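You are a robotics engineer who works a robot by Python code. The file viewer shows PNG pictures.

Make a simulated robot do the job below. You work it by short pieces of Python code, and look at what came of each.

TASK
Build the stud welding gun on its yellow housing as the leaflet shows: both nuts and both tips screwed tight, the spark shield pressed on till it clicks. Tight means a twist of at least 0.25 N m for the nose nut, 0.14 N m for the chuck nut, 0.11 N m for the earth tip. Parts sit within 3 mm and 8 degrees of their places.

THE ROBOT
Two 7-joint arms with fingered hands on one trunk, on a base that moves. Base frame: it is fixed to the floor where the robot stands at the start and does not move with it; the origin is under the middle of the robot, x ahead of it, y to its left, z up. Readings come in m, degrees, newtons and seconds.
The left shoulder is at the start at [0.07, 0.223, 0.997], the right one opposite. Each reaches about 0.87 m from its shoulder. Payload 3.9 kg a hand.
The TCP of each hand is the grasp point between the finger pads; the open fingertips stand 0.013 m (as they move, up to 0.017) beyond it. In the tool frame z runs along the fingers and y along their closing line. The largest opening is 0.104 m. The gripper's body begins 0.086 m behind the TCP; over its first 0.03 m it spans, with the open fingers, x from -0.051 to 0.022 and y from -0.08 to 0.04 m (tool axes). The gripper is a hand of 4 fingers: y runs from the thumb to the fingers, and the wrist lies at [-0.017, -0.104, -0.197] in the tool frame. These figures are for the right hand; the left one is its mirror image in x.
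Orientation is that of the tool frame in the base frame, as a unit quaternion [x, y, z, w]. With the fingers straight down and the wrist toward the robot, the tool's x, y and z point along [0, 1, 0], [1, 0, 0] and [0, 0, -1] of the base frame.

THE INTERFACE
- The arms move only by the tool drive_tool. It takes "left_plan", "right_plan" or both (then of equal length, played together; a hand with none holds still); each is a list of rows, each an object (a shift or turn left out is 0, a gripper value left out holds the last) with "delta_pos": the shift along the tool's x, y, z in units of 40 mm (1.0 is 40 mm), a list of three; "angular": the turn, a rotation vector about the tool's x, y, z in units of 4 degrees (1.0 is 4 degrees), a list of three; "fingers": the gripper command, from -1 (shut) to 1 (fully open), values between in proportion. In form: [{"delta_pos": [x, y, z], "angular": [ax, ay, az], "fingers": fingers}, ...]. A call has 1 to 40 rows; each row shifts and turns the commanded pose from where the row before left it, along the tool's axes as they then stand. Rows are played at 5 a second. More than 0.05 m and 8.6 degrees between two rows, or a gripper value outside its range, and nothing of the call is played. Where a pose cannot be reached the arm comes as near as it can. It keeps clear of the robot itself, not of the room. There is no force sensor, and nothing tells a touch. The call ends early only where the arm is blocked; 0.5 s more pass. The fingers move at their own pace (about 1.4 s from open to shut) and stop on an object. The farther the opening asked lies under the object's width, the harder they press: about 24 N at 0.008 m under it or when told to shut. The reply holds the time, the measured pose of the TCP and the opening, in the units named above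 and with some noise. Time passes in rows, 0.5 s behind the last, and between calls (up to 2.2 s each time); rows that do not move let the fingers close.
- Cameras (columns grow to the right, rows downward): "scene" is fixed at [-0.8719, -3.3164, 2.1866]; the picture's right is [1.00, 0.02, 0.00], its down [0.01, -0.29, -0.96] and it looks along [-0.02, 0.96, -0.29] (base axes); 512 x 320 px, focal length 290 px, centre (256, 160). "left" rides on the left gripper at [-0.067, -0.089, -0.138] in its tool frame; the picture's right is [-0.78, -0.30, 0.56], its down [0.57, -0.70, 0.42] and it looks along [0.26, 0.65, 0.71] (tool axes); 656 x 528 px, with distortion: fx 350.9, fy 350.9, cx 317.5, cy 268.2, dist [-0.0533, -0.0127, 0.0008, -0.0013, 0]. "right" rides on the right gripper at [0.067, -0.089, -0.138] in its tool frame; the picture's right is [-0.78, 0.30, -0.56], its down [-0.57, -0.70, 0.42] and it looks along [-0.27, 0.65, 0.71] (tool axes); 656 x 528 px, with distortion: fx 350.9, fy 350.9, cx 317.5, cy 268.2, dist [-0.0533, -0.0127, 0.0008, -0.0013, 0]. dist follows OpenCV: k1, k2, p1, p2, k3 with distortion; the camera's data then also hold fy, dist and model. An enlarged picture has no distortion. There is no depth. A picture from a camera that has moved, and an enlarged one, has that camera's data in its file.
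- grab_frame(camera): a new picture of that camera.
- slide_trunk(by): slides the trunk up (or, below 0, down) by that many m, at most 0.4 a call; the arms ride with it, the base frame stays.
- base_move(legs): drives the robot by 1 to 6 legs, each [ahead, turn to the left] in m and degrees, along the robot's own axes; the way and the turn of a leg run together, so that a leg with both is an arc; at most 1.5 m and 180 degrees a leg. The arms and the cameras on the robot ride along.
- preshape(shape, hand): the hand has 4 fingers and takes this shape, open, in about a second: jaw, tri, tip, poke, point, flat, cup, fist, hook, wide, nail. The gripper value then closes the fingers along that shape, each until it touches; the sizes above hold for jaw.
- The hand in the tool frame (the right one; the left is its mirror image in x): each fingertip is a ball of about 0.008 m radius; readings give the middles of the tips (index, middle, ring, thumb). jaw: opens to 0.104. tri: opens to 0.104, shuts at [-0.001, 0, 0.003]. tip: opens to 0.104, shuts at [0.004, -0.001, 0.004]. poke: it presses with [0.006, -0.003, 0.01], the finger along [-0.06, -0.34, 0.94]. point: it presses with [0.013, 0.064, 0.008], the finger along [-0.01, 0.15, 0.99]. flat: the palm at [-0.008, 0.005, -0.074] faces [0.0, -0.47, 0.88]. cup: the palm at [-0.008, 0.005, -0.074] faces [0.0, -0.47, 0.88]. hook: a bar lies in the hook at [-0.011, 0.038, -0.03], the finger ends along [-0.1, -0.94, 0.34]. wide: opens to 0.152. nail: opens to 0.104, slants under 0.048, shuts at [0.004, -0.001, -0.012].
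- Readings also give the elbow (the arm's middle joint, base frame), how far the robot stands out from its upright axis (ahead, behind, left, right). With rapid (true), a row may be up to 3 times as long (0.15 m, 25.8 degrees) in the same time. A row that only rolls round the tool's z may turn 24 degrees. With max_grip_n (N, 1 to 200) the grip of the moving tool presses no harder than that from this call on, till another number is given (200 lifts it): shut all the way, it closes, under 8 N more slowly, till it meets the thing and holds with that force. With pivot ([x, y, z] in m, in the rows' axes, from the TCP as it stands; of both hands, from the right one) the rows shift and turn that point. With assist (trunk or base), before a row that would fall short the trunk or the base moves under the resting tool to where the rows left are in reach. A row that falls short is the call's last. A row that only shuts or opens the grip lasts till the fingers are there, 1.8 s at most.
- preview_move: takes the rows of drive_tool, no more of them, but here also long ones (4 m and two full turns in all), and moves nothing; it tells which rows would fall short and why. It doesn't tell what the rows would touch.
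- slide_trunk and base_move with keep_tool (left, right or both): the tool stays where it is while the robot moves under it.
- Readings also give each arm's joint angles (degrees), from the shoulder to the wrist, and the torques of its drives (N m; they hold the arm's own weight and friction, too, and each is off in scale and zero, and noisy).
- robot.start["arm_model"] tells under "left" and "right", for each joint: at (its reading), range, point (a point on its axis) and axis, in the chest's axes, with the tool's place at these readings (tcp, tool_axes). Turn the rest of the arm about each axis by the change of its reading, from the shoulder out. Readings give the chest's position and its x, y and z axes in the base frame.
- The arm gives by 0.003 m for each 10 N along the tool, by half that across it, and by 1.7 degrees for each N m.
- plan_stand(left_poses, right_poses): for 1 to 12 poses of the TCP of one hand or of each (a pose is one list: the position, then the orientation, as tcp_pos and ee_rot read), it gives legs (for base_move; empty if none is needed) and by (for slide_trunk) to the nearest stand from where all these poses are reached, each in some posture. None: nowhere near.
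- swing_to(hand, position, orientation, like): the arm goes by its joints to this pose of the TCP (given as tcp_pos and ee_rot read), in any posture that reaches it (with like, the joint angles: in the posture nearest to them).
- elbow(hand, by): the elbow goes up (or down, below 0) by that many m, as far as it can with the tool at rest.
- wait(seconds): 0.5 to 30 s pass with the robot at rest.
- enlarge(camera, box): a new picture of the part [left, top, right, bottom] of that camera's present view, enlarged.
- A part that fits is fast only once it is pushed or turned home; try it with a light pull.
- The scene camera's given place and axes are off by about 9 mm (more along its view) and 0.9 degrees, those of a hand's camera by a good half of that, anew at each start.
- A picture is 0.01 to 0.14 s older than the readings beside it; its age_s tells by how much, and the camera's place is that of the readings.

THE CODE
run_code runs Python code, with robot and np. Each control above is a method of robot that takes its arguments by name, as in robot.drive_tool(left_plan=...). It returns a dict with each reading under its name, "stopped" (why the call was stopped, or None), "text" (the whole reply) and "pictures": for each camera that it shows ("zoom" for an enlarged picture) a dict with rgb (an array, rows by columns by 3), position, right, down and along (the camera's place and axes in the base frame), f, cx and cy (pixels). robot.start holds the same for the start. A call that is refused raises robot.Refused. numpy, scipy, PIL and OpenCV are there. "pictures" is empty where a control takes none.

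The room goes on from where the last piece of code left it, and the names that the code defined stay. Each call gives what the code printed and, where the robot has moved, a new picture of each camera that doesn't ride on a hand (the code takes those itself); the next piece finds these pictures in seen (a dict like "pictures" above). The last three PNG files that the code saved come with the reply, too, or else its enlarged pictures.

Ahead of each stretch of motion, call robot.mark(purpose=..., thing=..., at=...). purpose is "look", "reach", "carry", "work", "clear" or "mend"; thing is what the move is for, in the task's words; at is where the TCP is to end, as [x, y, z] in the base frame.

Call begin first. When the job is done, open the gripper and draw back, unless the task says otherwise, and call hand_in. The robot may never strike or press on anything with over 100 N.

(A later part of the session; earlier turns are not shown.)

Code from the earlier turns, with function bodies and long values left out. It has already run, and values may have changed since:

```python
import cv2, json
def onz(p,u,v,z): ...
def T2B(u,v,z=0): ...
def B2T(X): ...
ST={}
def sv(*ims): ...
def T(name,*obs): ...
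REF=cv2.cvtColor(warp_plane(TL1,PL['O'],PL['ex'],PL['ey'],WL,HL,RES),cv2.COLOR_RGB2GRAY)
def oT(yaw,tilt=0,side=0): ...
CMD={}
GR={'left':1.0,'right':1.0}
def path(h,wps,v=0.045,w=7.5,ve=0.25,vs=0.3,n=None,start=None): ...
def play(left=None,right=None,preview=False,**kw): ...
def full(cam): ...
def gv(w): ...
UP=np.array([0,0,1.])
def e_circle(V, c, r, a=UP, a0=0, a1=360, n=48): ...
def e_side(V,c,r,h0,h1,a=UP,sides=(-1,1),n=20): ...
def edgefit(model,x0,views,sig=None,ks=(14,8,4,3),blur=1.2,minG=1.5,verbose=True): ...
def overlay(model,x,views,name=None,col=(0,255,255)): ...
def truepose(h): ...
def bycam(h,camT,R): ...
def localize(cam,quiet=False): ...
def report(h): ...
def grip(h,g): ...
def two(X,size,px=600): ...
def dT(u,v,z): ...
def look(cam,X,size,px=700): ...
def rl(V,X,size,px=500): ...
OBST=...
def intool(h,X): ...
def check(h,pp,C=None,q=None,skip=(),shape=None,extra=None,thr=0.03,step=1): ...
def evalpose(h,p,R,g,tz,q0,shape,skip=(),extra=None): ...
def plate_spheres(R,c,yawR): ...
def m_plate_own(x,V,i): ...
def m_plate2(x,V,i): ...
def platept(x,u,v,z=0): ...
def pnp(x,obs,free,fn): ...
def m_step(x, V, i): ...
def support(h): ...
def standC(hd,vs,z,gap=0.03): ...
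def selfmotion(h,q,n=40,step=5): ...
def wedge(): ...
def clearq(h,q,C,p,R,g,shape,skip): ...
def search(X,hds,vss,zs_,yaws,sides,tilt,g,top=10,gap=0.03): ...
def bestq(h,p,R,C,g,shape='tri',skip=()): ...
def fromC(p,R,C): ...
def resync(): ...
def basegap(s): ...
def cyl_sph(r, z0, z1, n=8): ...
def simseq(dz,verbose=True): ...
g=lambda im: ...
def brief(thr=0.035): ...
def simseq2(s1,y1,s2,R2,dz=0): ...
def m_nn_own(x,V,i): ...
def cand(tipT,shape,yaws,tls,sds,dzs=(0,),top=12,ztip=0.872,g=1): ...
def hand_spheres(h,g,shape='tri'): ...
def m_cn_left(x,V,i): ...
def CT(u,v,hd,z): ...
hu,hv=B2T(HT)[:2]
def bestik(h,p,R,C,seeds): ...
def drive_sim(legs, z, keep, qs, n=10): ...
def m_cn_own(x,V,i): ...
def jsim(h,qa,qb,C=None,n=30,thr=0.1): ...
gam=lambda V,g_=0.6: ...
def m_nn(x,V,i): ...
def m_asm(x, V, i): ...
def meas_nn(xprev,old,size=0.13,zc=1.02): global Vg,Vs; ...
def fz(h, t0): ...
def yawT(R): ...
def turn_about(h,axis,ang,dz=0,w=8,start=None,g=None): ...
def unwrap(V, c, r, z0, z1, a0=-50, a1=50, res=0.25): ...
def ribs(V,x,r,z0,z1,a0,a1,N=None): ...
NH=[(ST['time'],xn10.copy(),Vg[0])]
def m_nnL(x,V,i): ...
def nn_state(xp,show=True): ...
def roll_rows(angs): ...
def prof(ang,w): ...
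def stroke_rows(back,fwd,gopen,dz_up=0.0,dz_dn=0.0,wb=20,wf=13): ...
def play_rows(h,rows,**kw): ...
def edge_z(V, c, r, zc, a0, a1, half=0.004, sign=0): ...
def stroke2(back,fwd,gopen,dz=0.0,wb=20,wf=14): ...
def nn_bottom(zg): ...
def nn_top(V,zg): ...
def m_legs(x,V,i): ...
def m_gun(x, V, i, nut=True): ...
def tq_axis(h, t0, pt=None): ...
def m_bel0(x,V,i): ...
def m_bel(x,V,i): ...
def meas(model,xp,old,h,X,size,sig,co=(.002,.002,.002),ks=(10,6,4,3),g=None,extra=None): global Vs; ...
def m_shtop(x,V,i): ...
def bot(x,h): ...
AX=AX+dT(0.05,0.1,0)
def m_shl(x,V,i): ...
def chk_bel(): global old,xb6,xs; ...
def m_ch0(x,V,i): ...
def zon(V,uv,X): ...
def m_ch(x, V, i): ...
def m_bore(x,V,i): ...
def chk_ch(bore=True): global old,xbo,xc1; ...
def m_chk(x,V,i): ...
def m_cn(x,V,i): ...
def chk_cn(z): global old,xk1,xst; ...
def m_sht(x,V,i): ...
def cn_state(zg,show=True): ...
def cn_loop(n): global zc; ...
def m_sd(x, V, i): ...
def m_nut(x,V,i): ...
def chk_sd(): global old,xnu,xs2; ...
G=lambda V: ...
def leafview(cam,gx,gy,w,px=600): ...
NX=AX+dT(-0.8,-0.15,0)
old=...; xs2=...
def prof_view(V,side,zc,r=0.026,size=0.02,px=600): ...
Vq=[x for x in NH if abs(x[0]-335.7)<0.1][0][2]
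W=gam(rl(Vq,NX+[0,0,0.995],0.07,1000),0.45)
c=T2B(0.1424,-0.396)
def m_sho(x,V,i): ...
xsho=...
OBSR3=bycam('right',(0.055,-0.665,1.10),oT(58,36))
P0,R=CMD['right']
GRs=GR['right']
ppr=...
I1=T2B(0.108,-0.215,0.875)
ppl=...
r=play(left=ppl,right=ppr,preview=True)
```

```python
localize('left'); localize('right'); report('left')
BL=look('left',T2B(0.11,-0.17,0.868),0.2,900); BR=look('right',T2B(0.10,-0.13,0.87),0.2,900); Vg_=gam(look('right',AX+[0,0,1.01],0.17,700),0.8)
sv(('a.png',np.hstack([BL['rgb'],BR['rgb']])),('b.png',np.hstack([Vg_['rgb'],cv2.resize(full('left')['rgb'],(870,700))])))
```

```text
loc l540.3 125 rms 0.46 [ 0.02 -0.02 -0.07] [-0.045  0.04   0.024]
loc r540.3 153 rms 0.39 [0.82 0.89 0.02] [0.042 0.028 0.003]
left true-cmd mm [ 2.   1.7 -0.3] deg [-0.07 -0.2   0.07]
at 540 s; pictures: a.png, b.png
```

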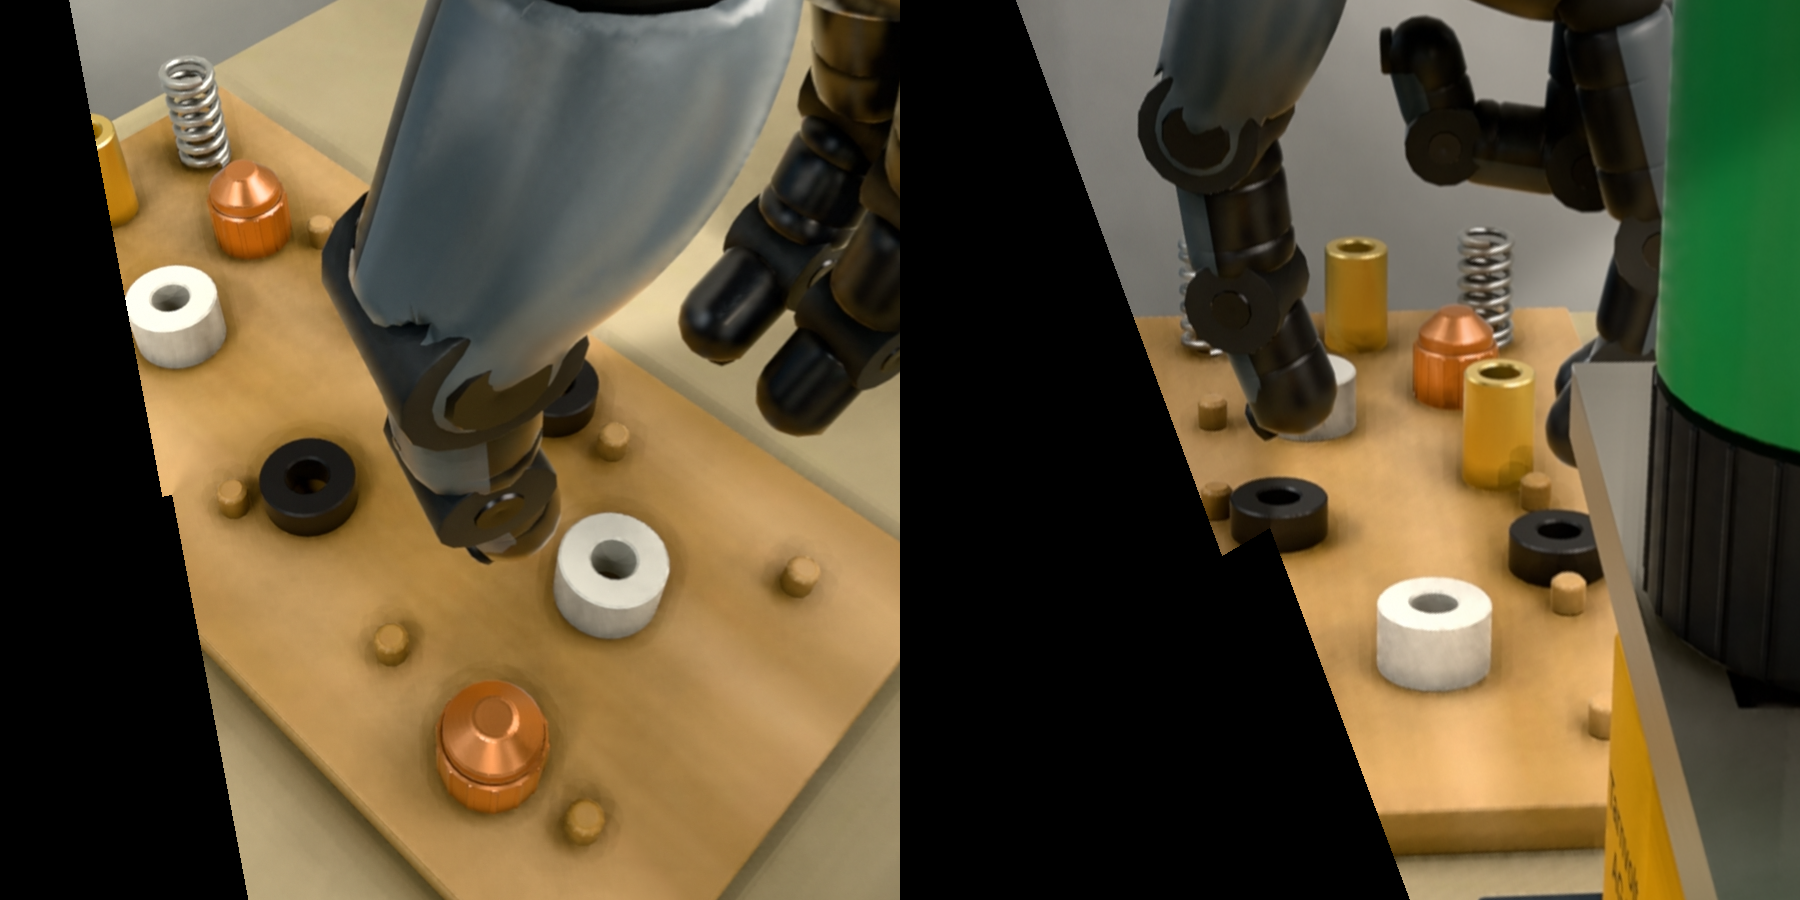

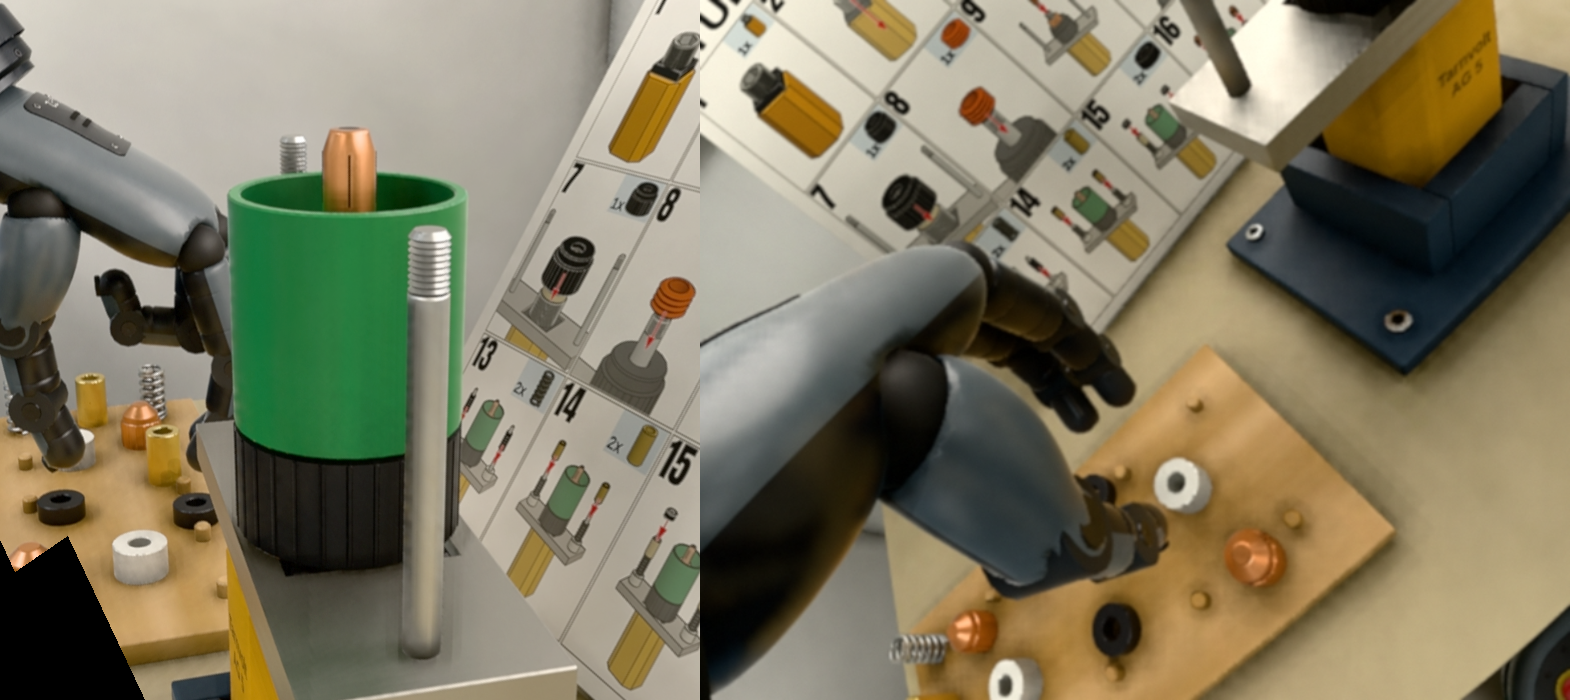

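```python
print(OBST if isinstance(OBST,dict) else type(OBST))
sv(('a.png',BL['rgb']),('b.png',BR['rgb']))
```

```text
{'table': ('b', (-0.01, -2, 0), (0.61, 0, 0.8505)), 'cabinet': ('b', (-0.7, -0.045, 0), (-0.02, 0.6, 0.975)), 'wall': ('b', (0.645, -3, 0), (1, 1, 3)), 'sill': ('b', (0.612, -3, 1.105), (1, 0.1, 1.17)), 'rib': ('b', (0.27, -0.57, 0), (0.44, -0.16, 0.853)), 'housing': ('b', (np.float64(0.1119412149678059), np.float64(-0.428704190715282), 0), (np.float64(0.1719412149678059), np.float64(-0.36270419071528204), 0.954)), 'holder': ('b', (np.float64(0.0969412149678059), np.float64(-0.443704190715282), 0), (np.float64(0.1869412149678059), np.float64(-0.347704190715282), 0.9)), 'thread': ('c', np.float64(0.1419412149678059), np.float64(-0.395704190715282), 0.02, 0.988), 'block': ('b', (0.365, -0.076, 0), (0.425, -0.02, 0.877)), 'board': ('b', (0.04, -0.27, 0), (0.165, -0.015, 0.895)), 'bench2': ('b', (-0.01, -2, 0), (0.61, -0.82, 0.885)), 'shaft': ('c', np.float64(0.1419412149678059), np.float64(-0.395704190715282), 0.008, np.float64(1.0319300471356136)), 'bush2': ('c', np.float64(0.1419412149678059), np.float64(-0.395704190715282), 0.018, 0.996), 'chart2': ('b', (0.4, -1.5, 0), (0.65, -1.0, 1.25)), 'legL': ('c', np.float64(0.142464997606635), np.float64(-0.33410736895762533), 0.004, 1.053), 'legR': ('c', np.float64(0.14088097783140616), np.float64(-0.45809667210581234), 0.004, 1.053), 'plate': ('b', (np.float64(0.1119412149678059), np.float64(-0.472704190715282), 0.953), (np.float64(0.1719412149678059), np.float64(-0.318704190715282), 0.965)), 'panel2': ('b', (0.26, -2, 0), (0.61, -0.85, 0.93)), 'nose': ('c', np.float64(0.1419412149678059), np.float64(-0.395704190715282), 0.028, 1.003), 'bel': ('c', np.float64(0.1419412149678059), np.float64(-0.395704190715282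), 0.015, 1.0185), 'chuck': ('c', np.float64(0.1419412149678059), np.float64(-0.395704190715282), 0.006, 1.063), 'cn': ('c', np.float64(0.1419412149678059), np.float64(-0.395704190715282), 0.0145, 1.039), 'shield': ('c', np.float64(0.1419412149678059), np.float64(-0.395704190715282), 0.028, 1.0495)}
(h, pp, C=None, q=None, skip=(), shape=None, extra=None, thr=0.03, step=1)
at 540 s; pictures: a.png, b.png
```

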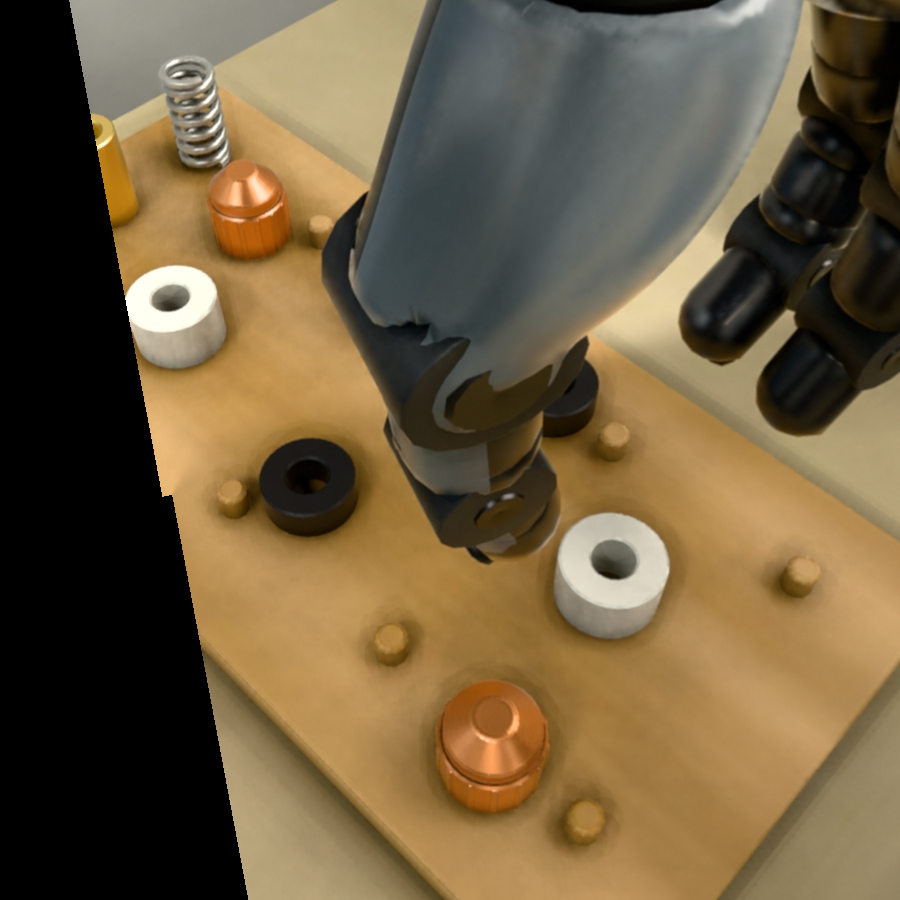

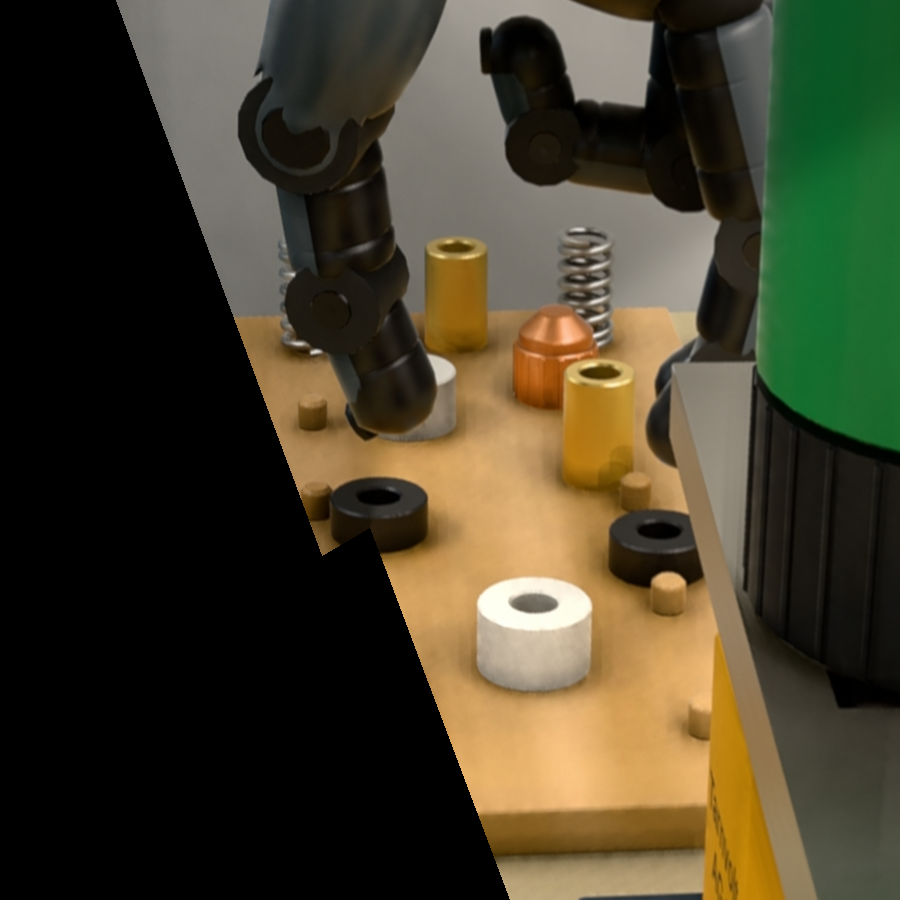

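```python
I1=T('ins1',(BL,613,558),(BR,534,603))
K1=T('ring1',(BL,307,476),(BR,379,496))
T2_=T('tip2',(BL,243,172),(BR,555,312))
S2_=T('spring',(BL,187,70),(BR,585,235))
def m_tube(x,V,i):
    c=x[:3]; r,h,ri=x[3:6]
    return [e_circle(V,c,r,UP,0,360,40),e_circle(V,c,ri,UP,0,360,24),e_circle(V,c-UP*h,r,UP,-70,70,24)]+e_side(V,c,r,-h*0.9,-h*0.1,n=10)
Vs=two(I1-UP*0.005,0.05,700)
x=np.r_[I1,0.011,0.014,0.0043]
x=edgefit(m_tube,x,Vs,sig=[.003,.003,.003,.002,.003,.001]); print(B2T(x[:3]).round(4),(x[3:]*1000).round(2)); xI1=x
sv(('a.png',overlay(m_tube,x,Vs)))
print(REF.shape); sv(('b.png',REF))
```

```text
ins1 [0.9527 0.1702 0.8745] T [ 0.11  -0.215  0.874] [0. 0.]
ring1 [0.9359 0.2356 0.8697] T [ 0.083 -0.153  0.87 ] [0.0002 0.0002]
tip2 [0.993  0.3011 0.883 ] T [ 0.129 -0.08   0.883] [0. 0.]
spring [1.0099 0.334  0.8902] T [ 0.141 -0.045  0.89 ] [0.0001 0.0001]
fit inliers 0.40 med px 0.39
[ 0.1096 -0.2154  0.8744] [11.03 12.93  4.49]
(1070, 1500)
at 540 s; pictures: a.png, b.png
```

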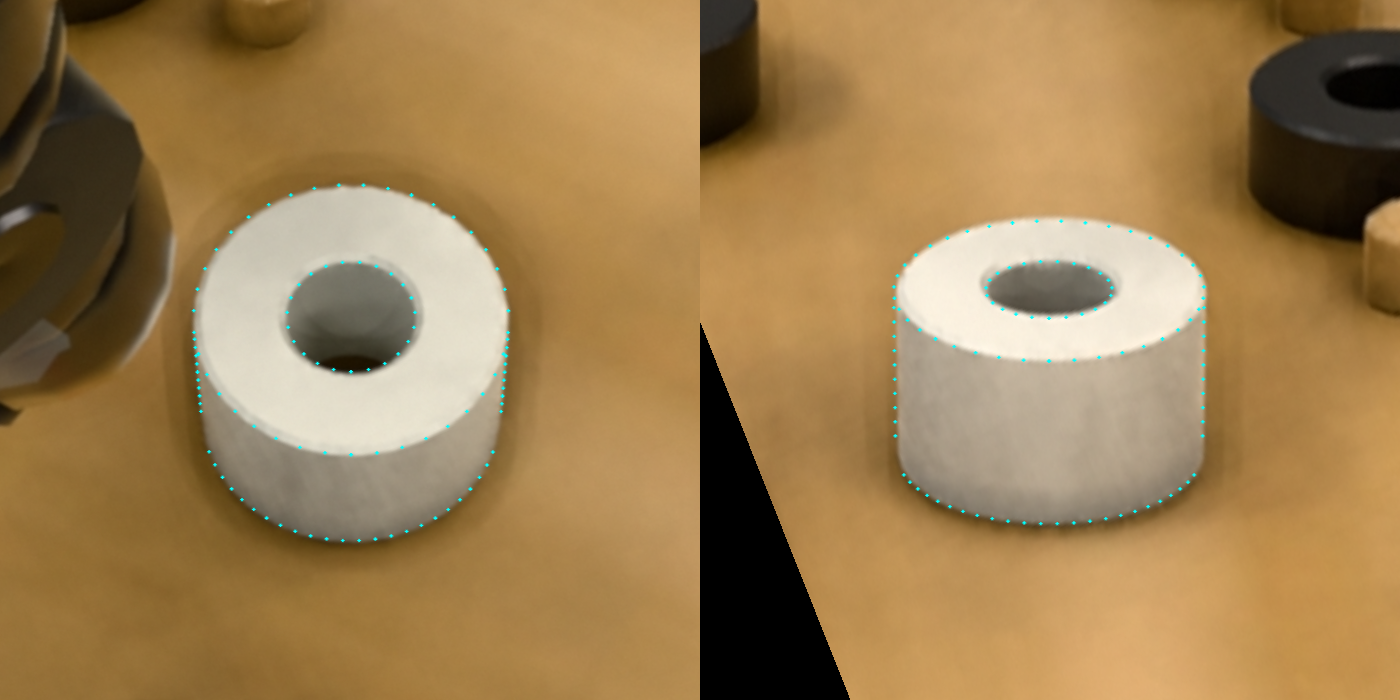

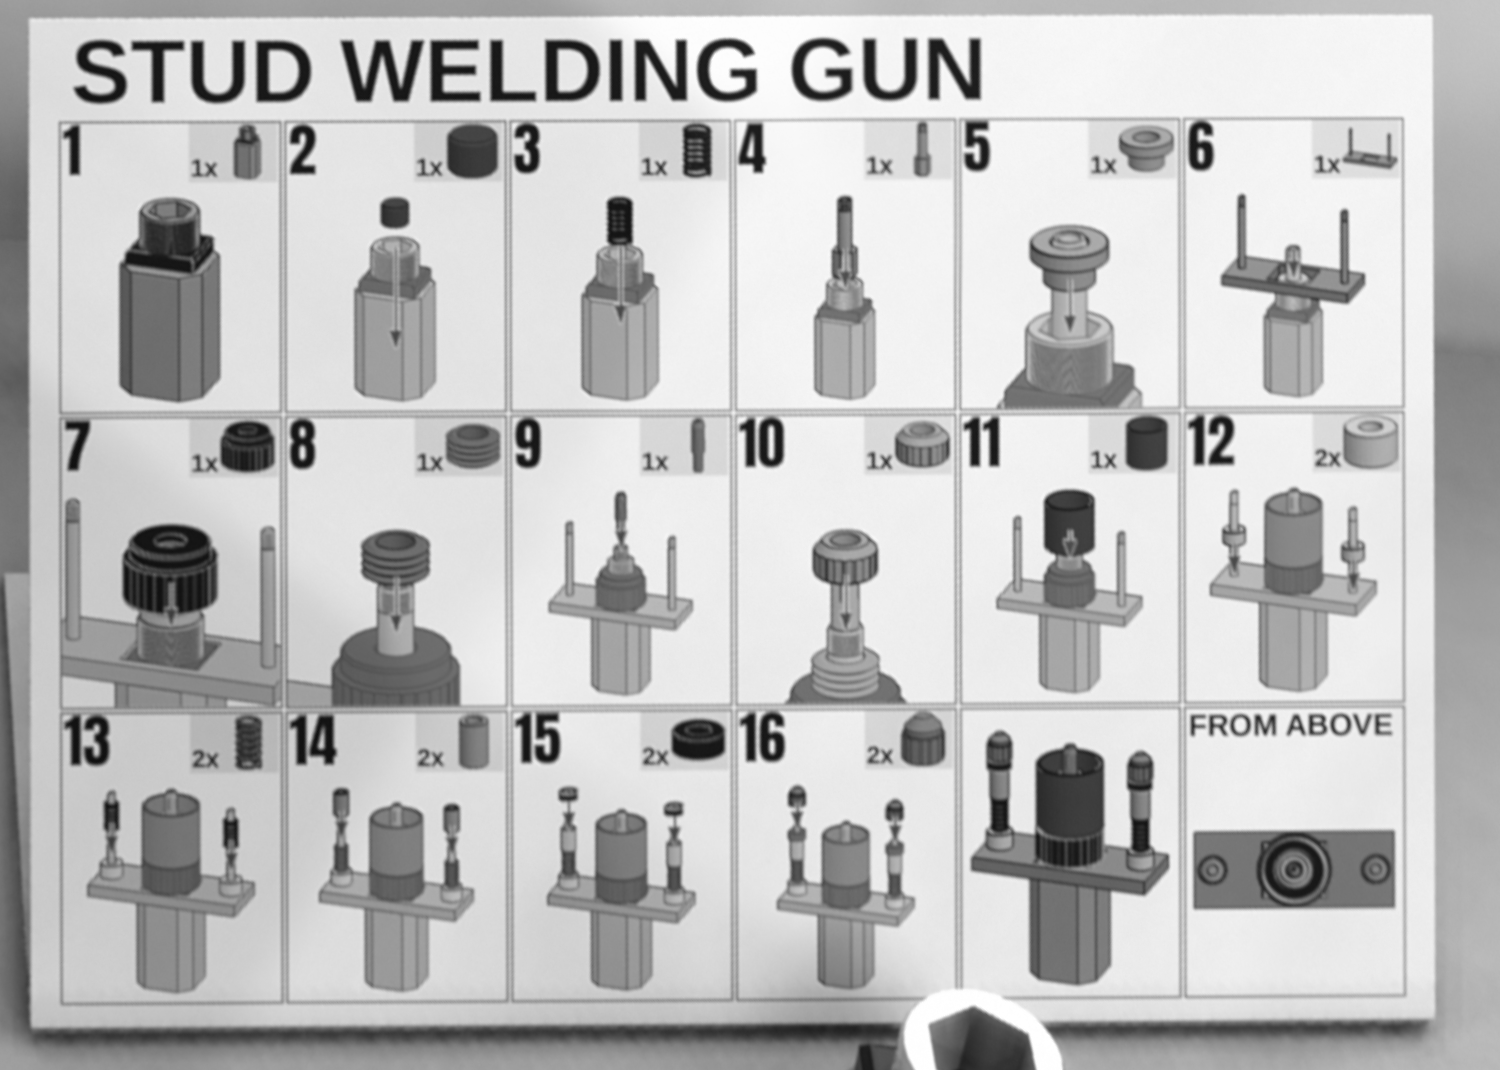

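```python
ZB=0.8615
def fitpart(name,X,r,h,ri,cams=('left','right'),size=0.05,g=None,sig=None,model=m_tube):
    Vs=[look(c,X-UP*h/2,size,600) for c in cams]
    if g: Vs=[gam(V,g) for V in Vs]
    x=np.r_[X,r,h,ri]; x=edgefit(model,x,Vs,sig=sig or [.003,.003,.003,.002,.003,.001],ks=(10,6,4,3)); print(name,B2T(x[:3]).round(4),(x[3:]*1000).round(2))
    return x,overlay(model,x,Vs)
xK1,a=fitpart('ring1',K1,0.0105,0.008,0.0045,g=0.5)
X=onz(BL,170,297,0.8744); xI2,b=fitpart('ins2',X,0.011,0.013,0.0045,sig=[.003,.003,.0001,.0001,.0001,.0001])
X=onz(BR,600,372,ZB+0.026); print(B2T(X)); X2=onz(BR,456,246,ZB+0.026); print(B2T(X2))
for nm,V,u,v,z in [('sl1 bottom',BR,597,473,ZB),('sl2 bottom',BR,457,340,ZB),('ring2',BR,658,531,0.8695),('tip1',BL,492,716,0.8835),('spr1 bottom',BR,310,345,ZB)]: print(nm,B2T(onz(V,u,v,z)).round(4))
PEG=[onz(BL,u,v,ZB+0.006) for u,v in [(391,640),(584,818),(800,572),(612,436),(232,493),(321,226)]]+[onz(BR,u,v,ZB+0.006) for u,v in [(312,402),(635,481)]]
print([B2T(p).round(4).tolist() for p in PEG]); T('peg',(BL,612,436),(BR,668,579))
sv(('a.png',np.vstack([a,b])))
```

```text
fit inliers 0.44 med px 0.25
ring1 [ 0.0829 -0.1531  0.8692] [10.43  7.96  4.53]
fit inliers 0.41 med px 0.14
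ins2 [ 0.0931 -0.0934  0.8742] [11.   12.96  4.55]
[ 0.13328114 -0.12995374  0.8875    ]
[ 0.10833302 -0.04275211  0.8875    ]
sl1 bottom [ 0.1337 -0.1263  0.8615]
sl2 bottom [ 0.1088 -0.0407  0.8615]
ring2 [ 0.14   -0.1746  0.8695]
tip1 [ 0.0658 -0.222   0.8835]
spr1 bottom [ 0.0713 -0.0414  0.8615]
[[0.0688, -0.1933, 0.8675], [0.0681, -0.2426, 0.8675], [0.1373, -0.2433, 0.8675], [0.1381, -0.1937, 0.8675], [0.0694, -0.1436, 0.8675], [0.1398, -0.095, 0.8675], [0.0704, -0.0939, 0.8675], [0.1395, -0.1446, 0.8675]]
peg [0.9849 0.1872 0.8674] T [ 0.139 -0.193  0.867] [0.0005 0.0005]
at 540 s; pictures: a.png
```

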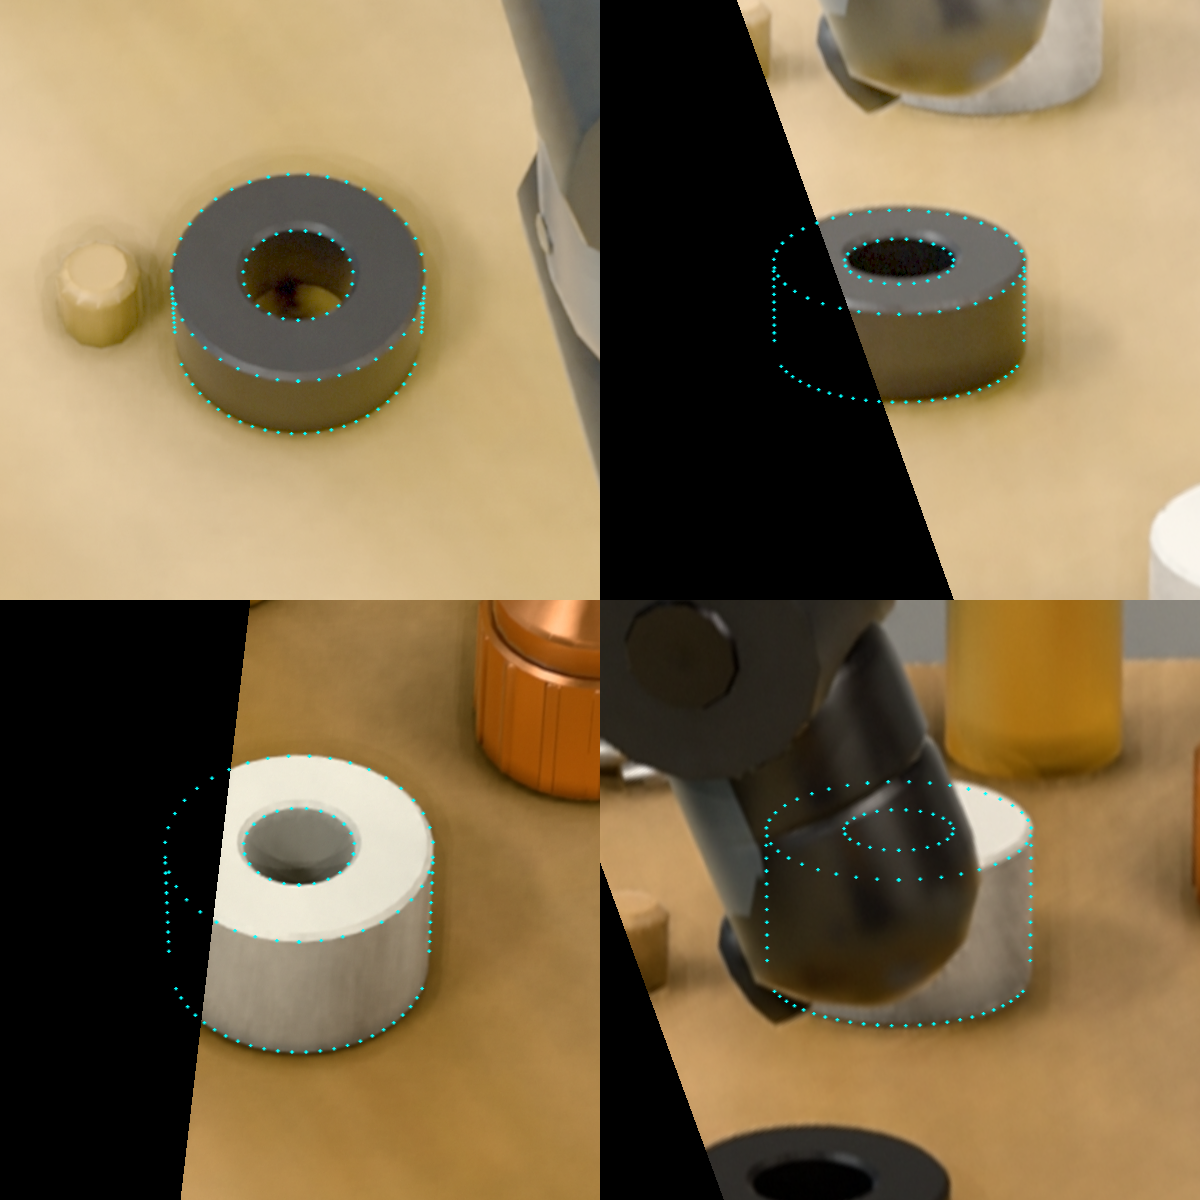

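```python
ZB=0.8613
X=T2B(0.1337,-0.1263,0.8862); xS1,a=fitpart('sleeve1',X,0.008,0.025,0.0045,cams=('right',),sig=[.003,.003,.001,.002,.002,.001])
X=T2B(0.1088,-0.0407,0.8862); xS2,b=fitpart('sleeve2',X,0.008,0.025,0.0045,cams=('left','right'),sig=[.003,.003,.001,.002,.002,.001])
X=T2B(0.14,-0.1746,0.8693); xK2,c=fitpart('ring2',X,0.0105,0.008,0.0045,g=0.5,sig=[.003,.003,.0001,.0001,.0001,.0001])
sv(('a.png',np.vstack([np.hstack([a,a*0]),b,c])))
Vt=[look('left',T2B(0.0658,-0.222,0.872),0.04,600),look('left',T2B(0.129,-0.08,0.872),0.04,600),look('right',T2B(0.129,-0.08,0.872),0.04,600)]
Vp=[look('left',T2B(0.141,-0.045,0.876),0.045,600),look('right',T2B(0.141,-0.045,0.876),0.045,600),look('right',T2B(0.0713,-0.0414,0.876),0.045,600)]
sv(('b.png',np.vstack([np.hstack([V['rgb'] for V in Vt]),np.hstack([V['rgb'] for V in Vp])])))
```

```text
fit inliers 0.31 med px 0.30
sleeve1 [ 0.1335 -0.1266  0.8861] [ 7.89 25.28  4.54]
fit inliers 0.32 med px 0.19
sleeve2 [ 0.1083 -0.0417  0.8864] [ 7.9  25.03  4.59]
fit inliers 0.30 med px 0.31
ring2 [ 0.1401 -0.1746  0.8693] [10.33  7.94  4.44]
at 540 s; pictures: a.png, b.png
```

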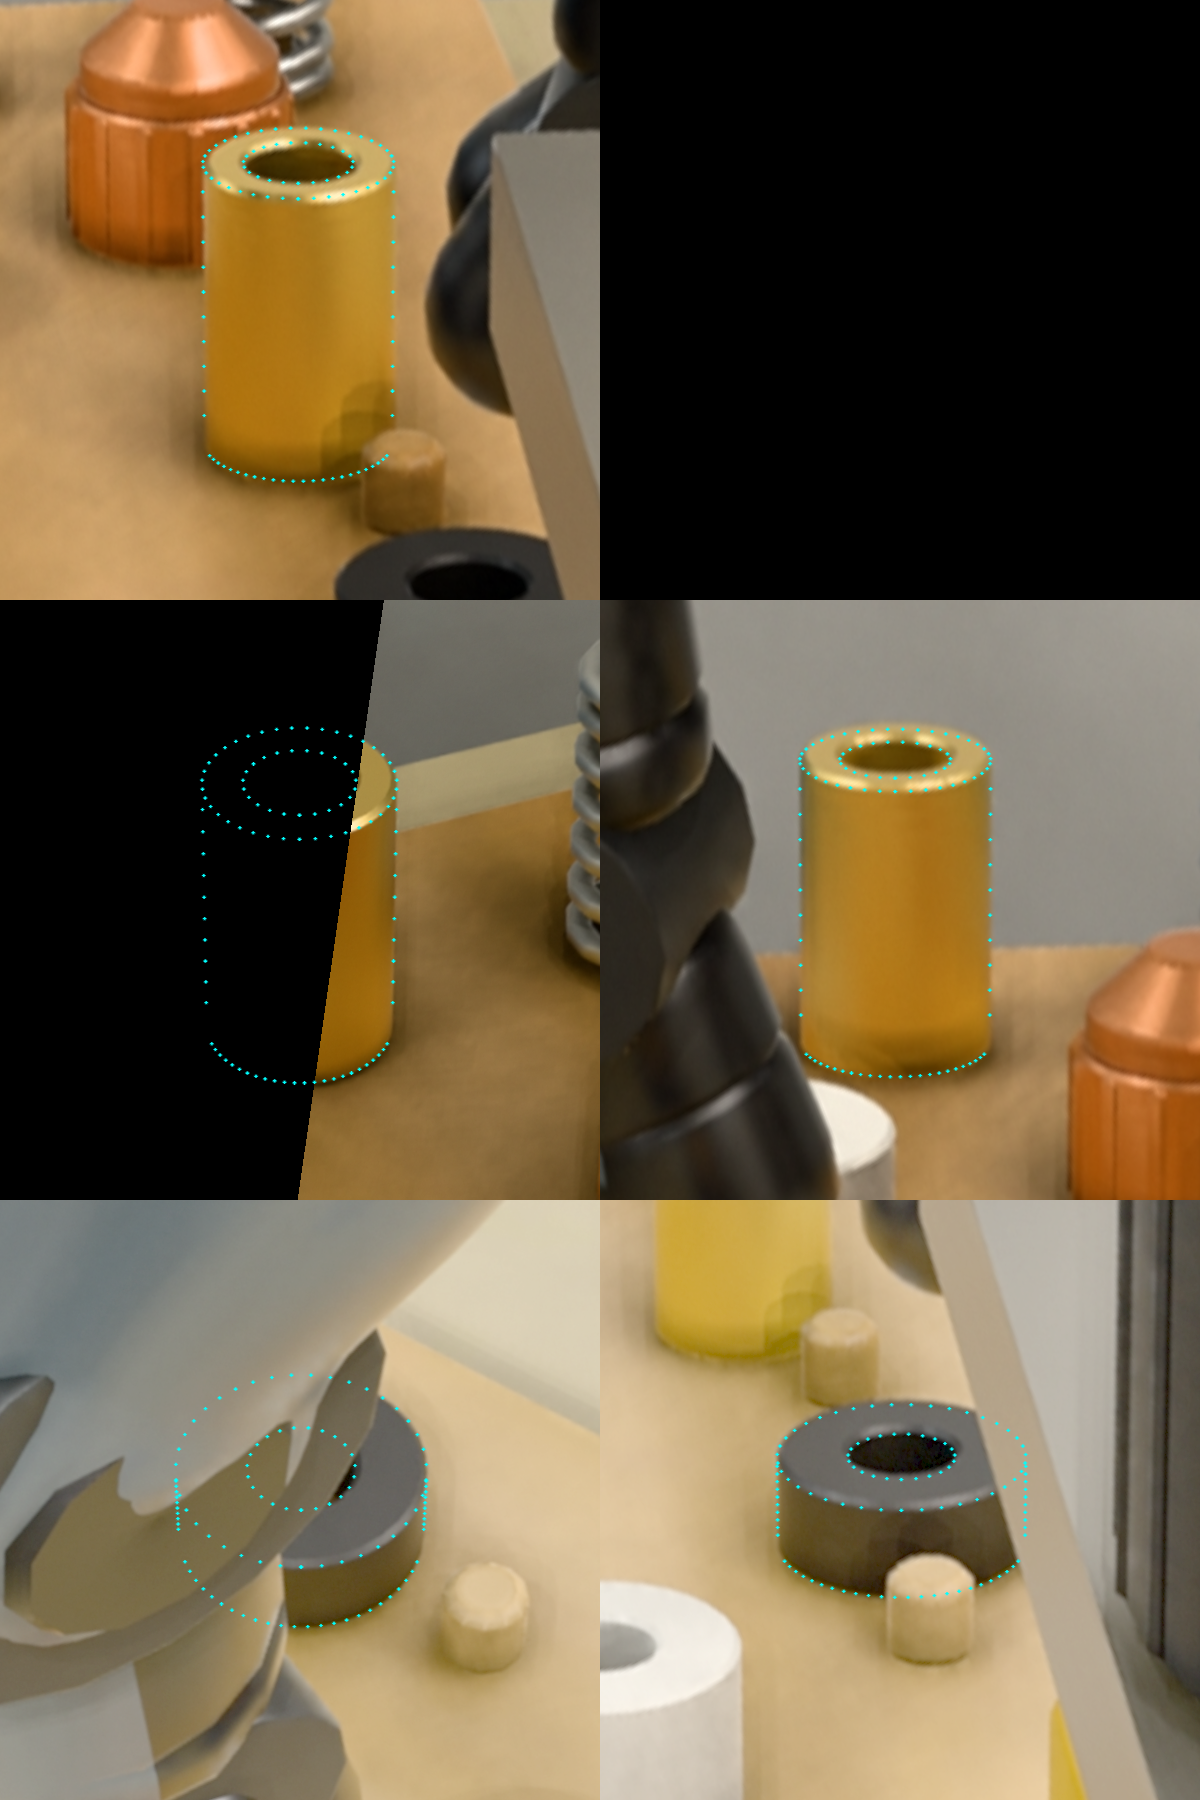

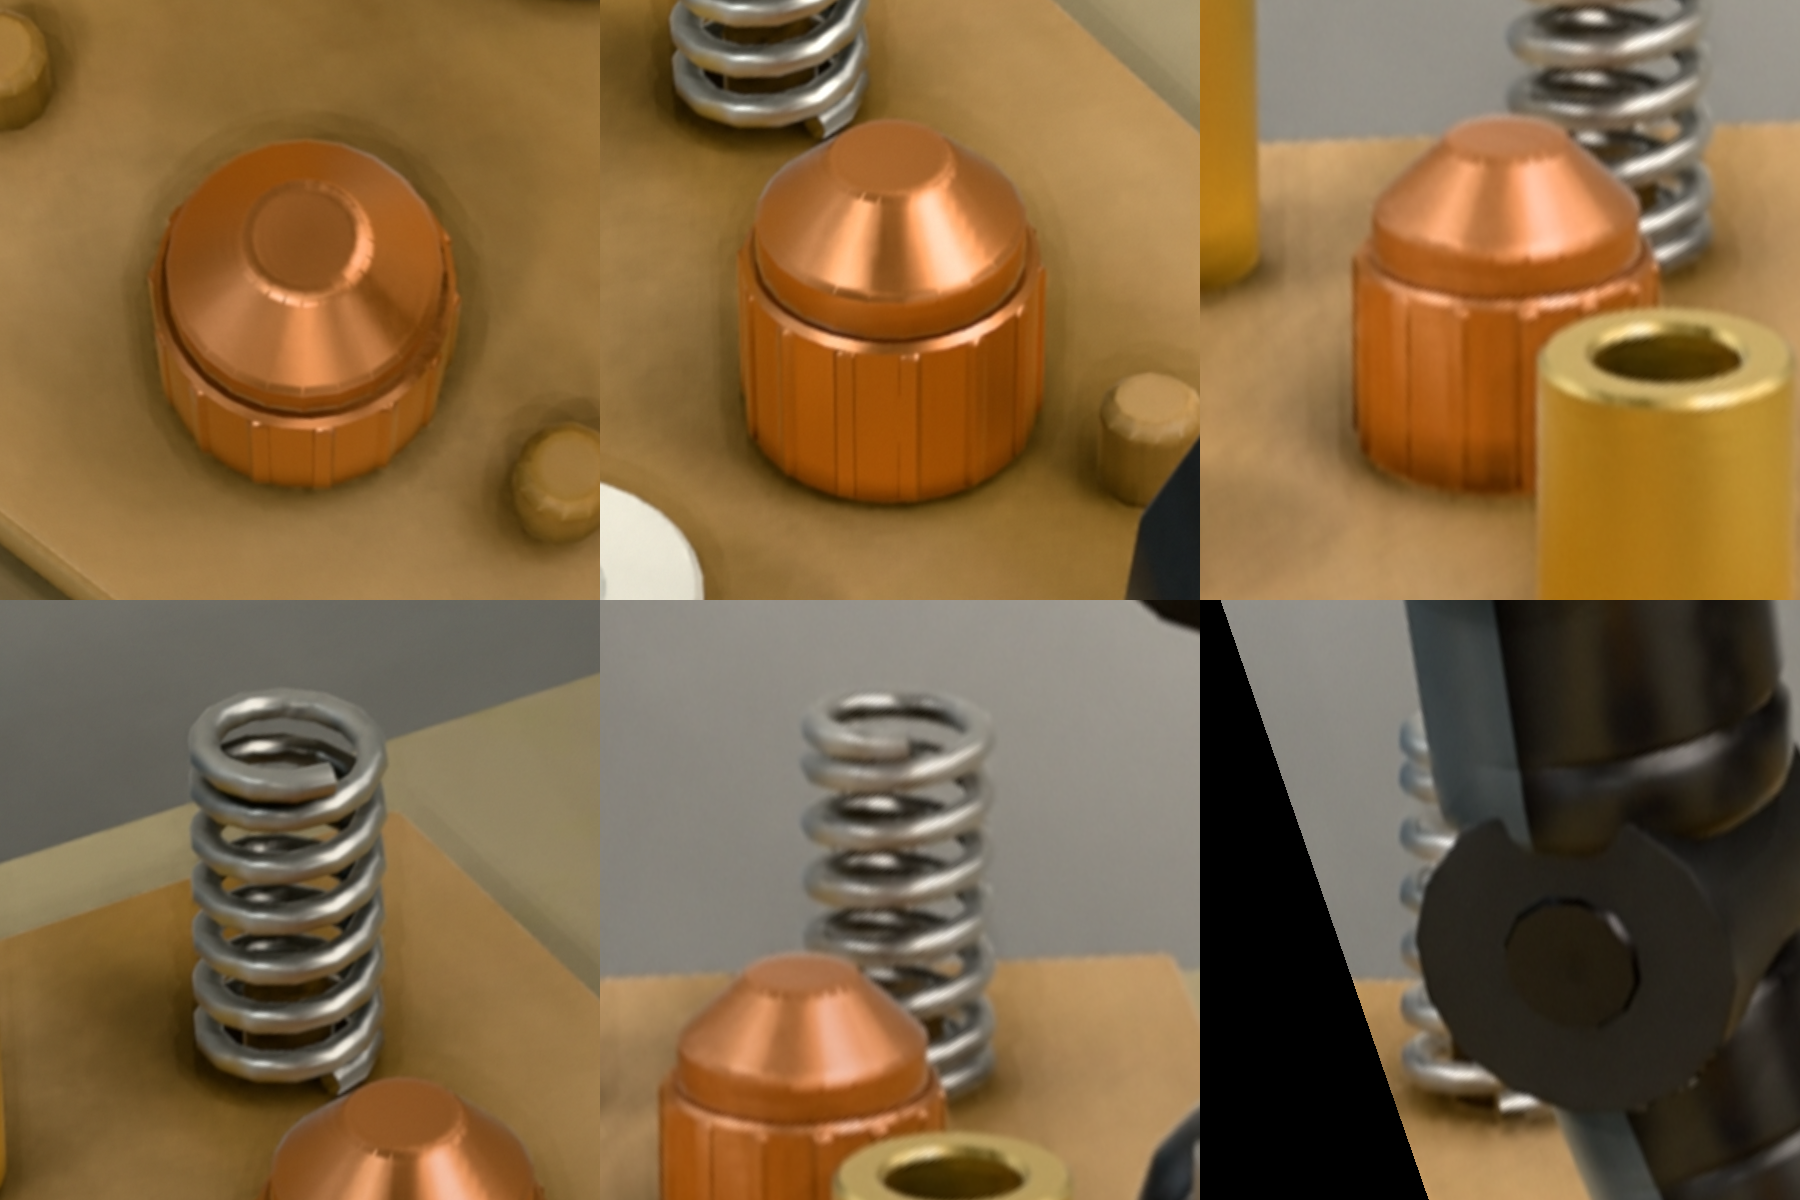

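```python
PARTS={'ins1':(0.1096,-0.2154,0.011,0.8744),'ins2':(0.0931,-0.0934,0.011,0.8743),'ring1':(0.0829,-0.1531,0.0105,0.8693),'ring2':(0.1401,-0.1746,0.0105,0.8693),
'sl1':(0.1335,-0.1266,0.008,0.8863),'sl2':(0.1083,-0.0417,0.008,0.8863),'tip1':(0.0658,-0.222,0.0105,0.8835),'tip2':(0.129,-0.08,0.0105,0.8835),'sp1':(0.0715,-0.0435,0.007,0.8915),'sp2':(0.1408,-0.045,0.007,0.8915)}
OBST['board']=('b',(0.045,-0.27,0),(0.165,-0.015,ZB))
for k,(u,v,r,z) in PARTS.items(): OBST[k]=('c',u,v,r,z)
for i,p in enumerate(PEG): t=B2T(p); OBST['peg%d'%i]=('c',t[0],t[1],0.003,ZB+0.006)
OBST['legL']=('c',0.1437,-0.3348,0.004,1.053); OBST['legR']=('c',0.139,-0.4587,0.004,1.053)
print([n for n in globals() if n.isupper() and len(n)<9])
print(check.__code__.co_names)
print(ST['left_fingertips'],ST['left_opening'],GR)
for yaw in (-12,-25,-35):
    for op in (0.03,0.036):
        pp=[(T2B(0.1096,-0.2154,0.8752),oT(yaw),gv(op))]; check('left',pp,skip=('ins1','board'),thr=None); print(yaw,op,brief(0.012))
```

```text
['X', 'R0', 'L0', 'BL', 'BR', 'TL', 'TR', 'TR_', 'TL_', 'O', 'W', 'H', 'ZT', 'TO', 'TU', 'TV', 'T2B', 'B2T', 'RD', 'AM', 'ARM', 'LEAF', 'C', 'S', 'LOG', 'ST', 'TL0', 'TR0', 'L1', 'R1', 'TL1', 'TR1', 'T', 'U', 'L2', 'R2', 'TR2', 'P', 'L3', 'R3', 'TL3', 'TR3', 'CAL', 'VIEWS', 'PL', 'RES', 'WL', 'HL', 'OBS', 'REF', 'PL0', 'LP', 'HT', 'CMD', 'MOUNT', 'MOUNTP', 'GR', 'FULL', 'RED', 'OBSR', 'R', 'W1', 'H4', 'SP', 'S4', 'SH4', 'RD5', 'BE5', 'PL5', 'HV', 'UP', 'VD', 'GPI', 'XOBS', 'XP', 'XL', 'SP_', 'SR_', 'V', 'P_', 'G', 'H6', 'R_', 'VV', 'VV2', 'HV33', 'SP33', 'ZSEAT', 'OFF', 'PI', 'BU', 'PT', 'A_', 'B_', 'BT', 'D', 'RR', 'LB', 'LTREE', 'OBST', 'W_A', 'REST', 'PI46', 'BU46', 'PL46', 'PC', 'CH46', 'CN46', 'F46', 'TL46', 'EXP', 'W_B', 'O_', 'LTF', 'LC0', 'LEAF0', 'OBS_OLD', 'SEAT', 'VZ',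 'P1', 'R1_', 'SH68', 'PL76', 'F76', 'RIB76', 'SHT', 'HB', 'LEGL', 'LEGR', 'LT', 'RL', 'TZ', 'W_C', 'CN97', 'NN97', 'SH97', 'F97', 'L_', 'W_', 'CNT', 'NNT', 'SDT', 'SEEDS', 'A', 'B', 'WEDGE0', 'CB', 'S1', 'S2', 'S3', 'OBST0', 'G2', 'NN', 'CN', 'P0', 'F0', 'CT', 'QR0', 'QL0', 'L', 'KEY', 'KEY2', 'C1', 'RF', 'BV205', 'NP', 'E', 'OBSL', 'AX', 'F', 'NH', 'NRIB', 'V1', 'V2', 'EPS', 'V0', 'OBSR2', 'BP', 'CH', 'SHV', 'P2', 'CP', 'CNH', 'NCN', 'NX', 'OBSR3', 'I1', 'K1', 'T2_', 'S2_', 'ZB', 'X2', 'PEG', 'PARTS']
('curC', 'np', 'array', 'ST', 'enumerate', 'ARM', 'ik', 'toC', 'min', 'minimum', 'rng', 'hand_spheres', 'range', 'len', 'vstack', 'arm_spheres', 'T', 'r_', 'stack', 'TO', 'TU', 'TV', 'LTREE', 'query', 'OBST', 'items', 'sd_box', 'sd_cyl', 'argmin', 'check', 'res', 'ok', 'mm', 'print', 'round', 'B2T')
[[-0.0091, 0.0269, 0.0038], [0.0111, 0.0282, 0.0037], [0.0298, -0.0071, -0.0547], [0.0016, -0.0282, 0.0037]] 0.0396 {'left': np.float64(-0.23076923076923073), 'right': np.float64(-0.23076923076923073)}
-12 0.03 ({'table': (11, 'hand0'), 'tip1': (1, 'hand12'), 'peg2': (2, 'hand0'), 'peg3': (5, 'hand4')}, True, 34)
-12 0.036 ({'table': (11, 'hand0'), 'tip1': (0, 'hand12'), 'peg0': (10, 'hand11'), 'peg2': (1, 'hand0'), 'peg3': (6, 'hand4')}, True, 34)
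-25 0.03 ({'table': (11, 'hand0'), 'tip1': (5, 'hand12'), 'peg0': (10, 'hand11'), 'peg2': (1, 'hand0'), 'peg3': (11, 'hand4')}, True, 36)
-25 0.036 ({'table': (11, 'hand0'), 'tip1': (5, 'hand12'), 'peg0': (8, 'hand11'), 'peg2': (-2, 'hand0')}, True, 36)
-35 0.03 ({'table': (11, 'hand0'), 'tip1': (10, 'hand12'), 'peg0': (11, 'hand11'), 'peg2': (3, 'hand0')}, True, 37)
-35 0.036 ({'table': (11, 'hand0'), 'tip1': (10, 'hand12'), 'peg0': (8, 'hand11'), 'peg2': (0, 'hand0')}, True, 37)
at 540 s; pictures: none, as the robot has not moved
```

```python
def gcmd(h,X,R,off=(0.0015,0.001),err=None):
    if err is None: err=truepose(h)[0]-CMD[h][0]
    return np.array(X)-R@np.array([off[0],off[1],0])-err
LR=T2B(0.139,-0.4587,1.053); LL=T2B(0.1437,-0.3348,1.053)
Rg=oT(-22); Pg=gcmd('left',T2B(0.1096,-0.2154,0.8752),Rg)
pa=path('left',[(Pg+UP*0.018,Rg,gv(0.03)),(Pg,Rg,gv(0.03))],v=0.02)
print(len(pa))
for via in [(0.14,-0.30,1.085),(0.17,-0.30,1.08),(0.19,-0.32,1.08)]:
  for yw in (-25,-35):
    pb=path('left',[(Pg+UP*0.03,Rg),(T2B(via[0]-0.02,-0.25,1.03),None),(T2B(*via),None),(T2B(via[0],-0.41,1.087),oT(yw)),(T2B(0.139,-0.4587,1.072),oT(yw))],start=(Pg,Rg))
    pb=[(p,R,gv(0.019)) for p,R,g in pb]
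    check('left',pa+pb,skip=('ins1','board','table'),extra=cyl_sph(0.011,0,0.014),thr=None); print(via,yw,len(pb),brief(0.02))
for leg,nm in ((LR,'legR'),(LL,'legL')):
  for yw in (-10,-25,-35,-50):
    out=[]
    for z in (1.04,1.03,1.02,1.01,1.0,0.99,0.98):
        check('left',[(leg*[1,1,0]+UP*z,oT(yw),gv(0.03))],thr=None); out.append((z,round(check.res['shield'][0]*1000),round(check.res[nm][0]*1000),round(check.mm)))
    print(nm,yw,out)
```

```text
5
(0.14, -0.3, 1.085) -25 12 ({'legR': (5, 'part'), 'chuck': (10, 'part'), 'tip1': (2, 'hand12'), 'peg0': (10, 'hand11'), 'peg2': (2, 'hand0'), 'peg3': (13, 'hand4')}, True, 2)
(0.14, -0.3, 1.085) -35 12 ({'legR': (5, 'part'), 'chuck': (10, 'part'), 'shield': (20, 'hand11'), 'tip1': (2, 'hand12'), 'peg0': (10, 'hand11'), 'peg2': (2, 'hand0'), 'peg3': (13, 'hand4')}, True, 2)
(0.17, -0.3, 1.08) -25 12 ({'legR': (5, 'part'), 'chuck': (12, 'hand11'), 'shield': (20, 'hand11'), 'tip1': (2, 'hand12'), 'peg0': (10, 'hand11'), 'peg2': (2, 'hand0'), 'peg3': (13, 'hand4')}, True, 7)
(0.17, -0.3, 1.08) -35 12 ({'legR': (5, 'part'), 'chuck': (13, 'hand11'), 'shield': (19, 'hand11'), 'tip1': (2, 'hand12'), 'peg0': (10, 'hand11'), 'peg2': (2, 'hand0'), 'peg3': (13, 'hand4')}, True, 7)
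(0.19, -0.32, 1.08) -25 12 ({'legR': (5, 'part'), 'shield': (20, 'hand11'), 'tip1': (2, 'hand12'), 'peg0': (10, 'hand11'), 'peg2': (2, 'hand0'), 'peg3': (13, 'hand4')}, True, 11)
(0.19, -0.32, 1.08) -35 12 ({'legR': (5, 'part'), 'shield': (19, 'hand11'), 'tip1': (2, 'hand12'), 'peg0': (10, 'hand11'), 'peg2': (2, 'hand0'), 'peg3': (13, 'hand4')}, True, 11)
legR -10 [(1.04, 20, 10, 24), (1.03, 11, 10, 26), (1.02, 2, 10, 27), (1.01, -4, 10, 28), (1.0, -4, 10, 30), (0.99, -6, 10, 31), (0.98, -6, 6, 33)]
legR -25 [(1.04, 20, 10, 21), (1.03, 15, 10, 23), (1.02, 8, 10, 24), (1.01, 4, 10, 26), (1.0, -2, 10, 27), (0.99, -5, 10, 29), (0.98, -5, 6, 30)]
legR -35 [(1.04, 14, 10, 20), (1.03, 12, 10, 22), (1.02, 12, 10, 23), (1.01, 8, 10, 25), (1.0, 0, 10, 26), (0.99, -2, 10, 28), (0.98, -2, 6, 29)]
legR -50 [(1.04, 7, 10, 20), (1.03, 4, 10, 22), (1.02, 4, 10, 23), (1.01, 4, 10, 24), (1.0, 4, 10, 26), (0.99, 4, 10, 27), (0.98, 3, 6, 29)]
legL -10 [(1.04, 15, 10, 11), (1.03, 15, 10, 13), (1.02, 15, 10, 14), (1.01, 15, 10, 16), (1.0, 15, 10, 17), (0.99, 15, 10, 19), (0.98, 14, 6, 21)]
legL -25 [(1.04, 8, 10, 10), (1.03, 7, 10, 12), (1.02, 7, 10, 13), (1.01, 7, 10, 15), (1.0, 7, 10, 17), (0.99, 7, 10, 18), (0.98, 5, 6, 20)]
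legL -35 [(1.04, 4, 10, 11), (1.03, 1, 10, 12), (1.02, 1, 10, 14), (1.01, 1, 10, 15), (1.0, 0, 10, 17), (0.99, 0, 10, 18), (0.98, -1, 6, 20)]
legL -50 [(1.04, -2, 11, 12), (1.03, -8, 11, 13), (1.02, -8, 11, 15), (1.01, -9, 11, 16), (1.0, -10, 11, 18), (0.99, -10, 11, 19), (0.98, -10, 6, 21)]
at 540 s; pictures: none, as the robot has not moved
```

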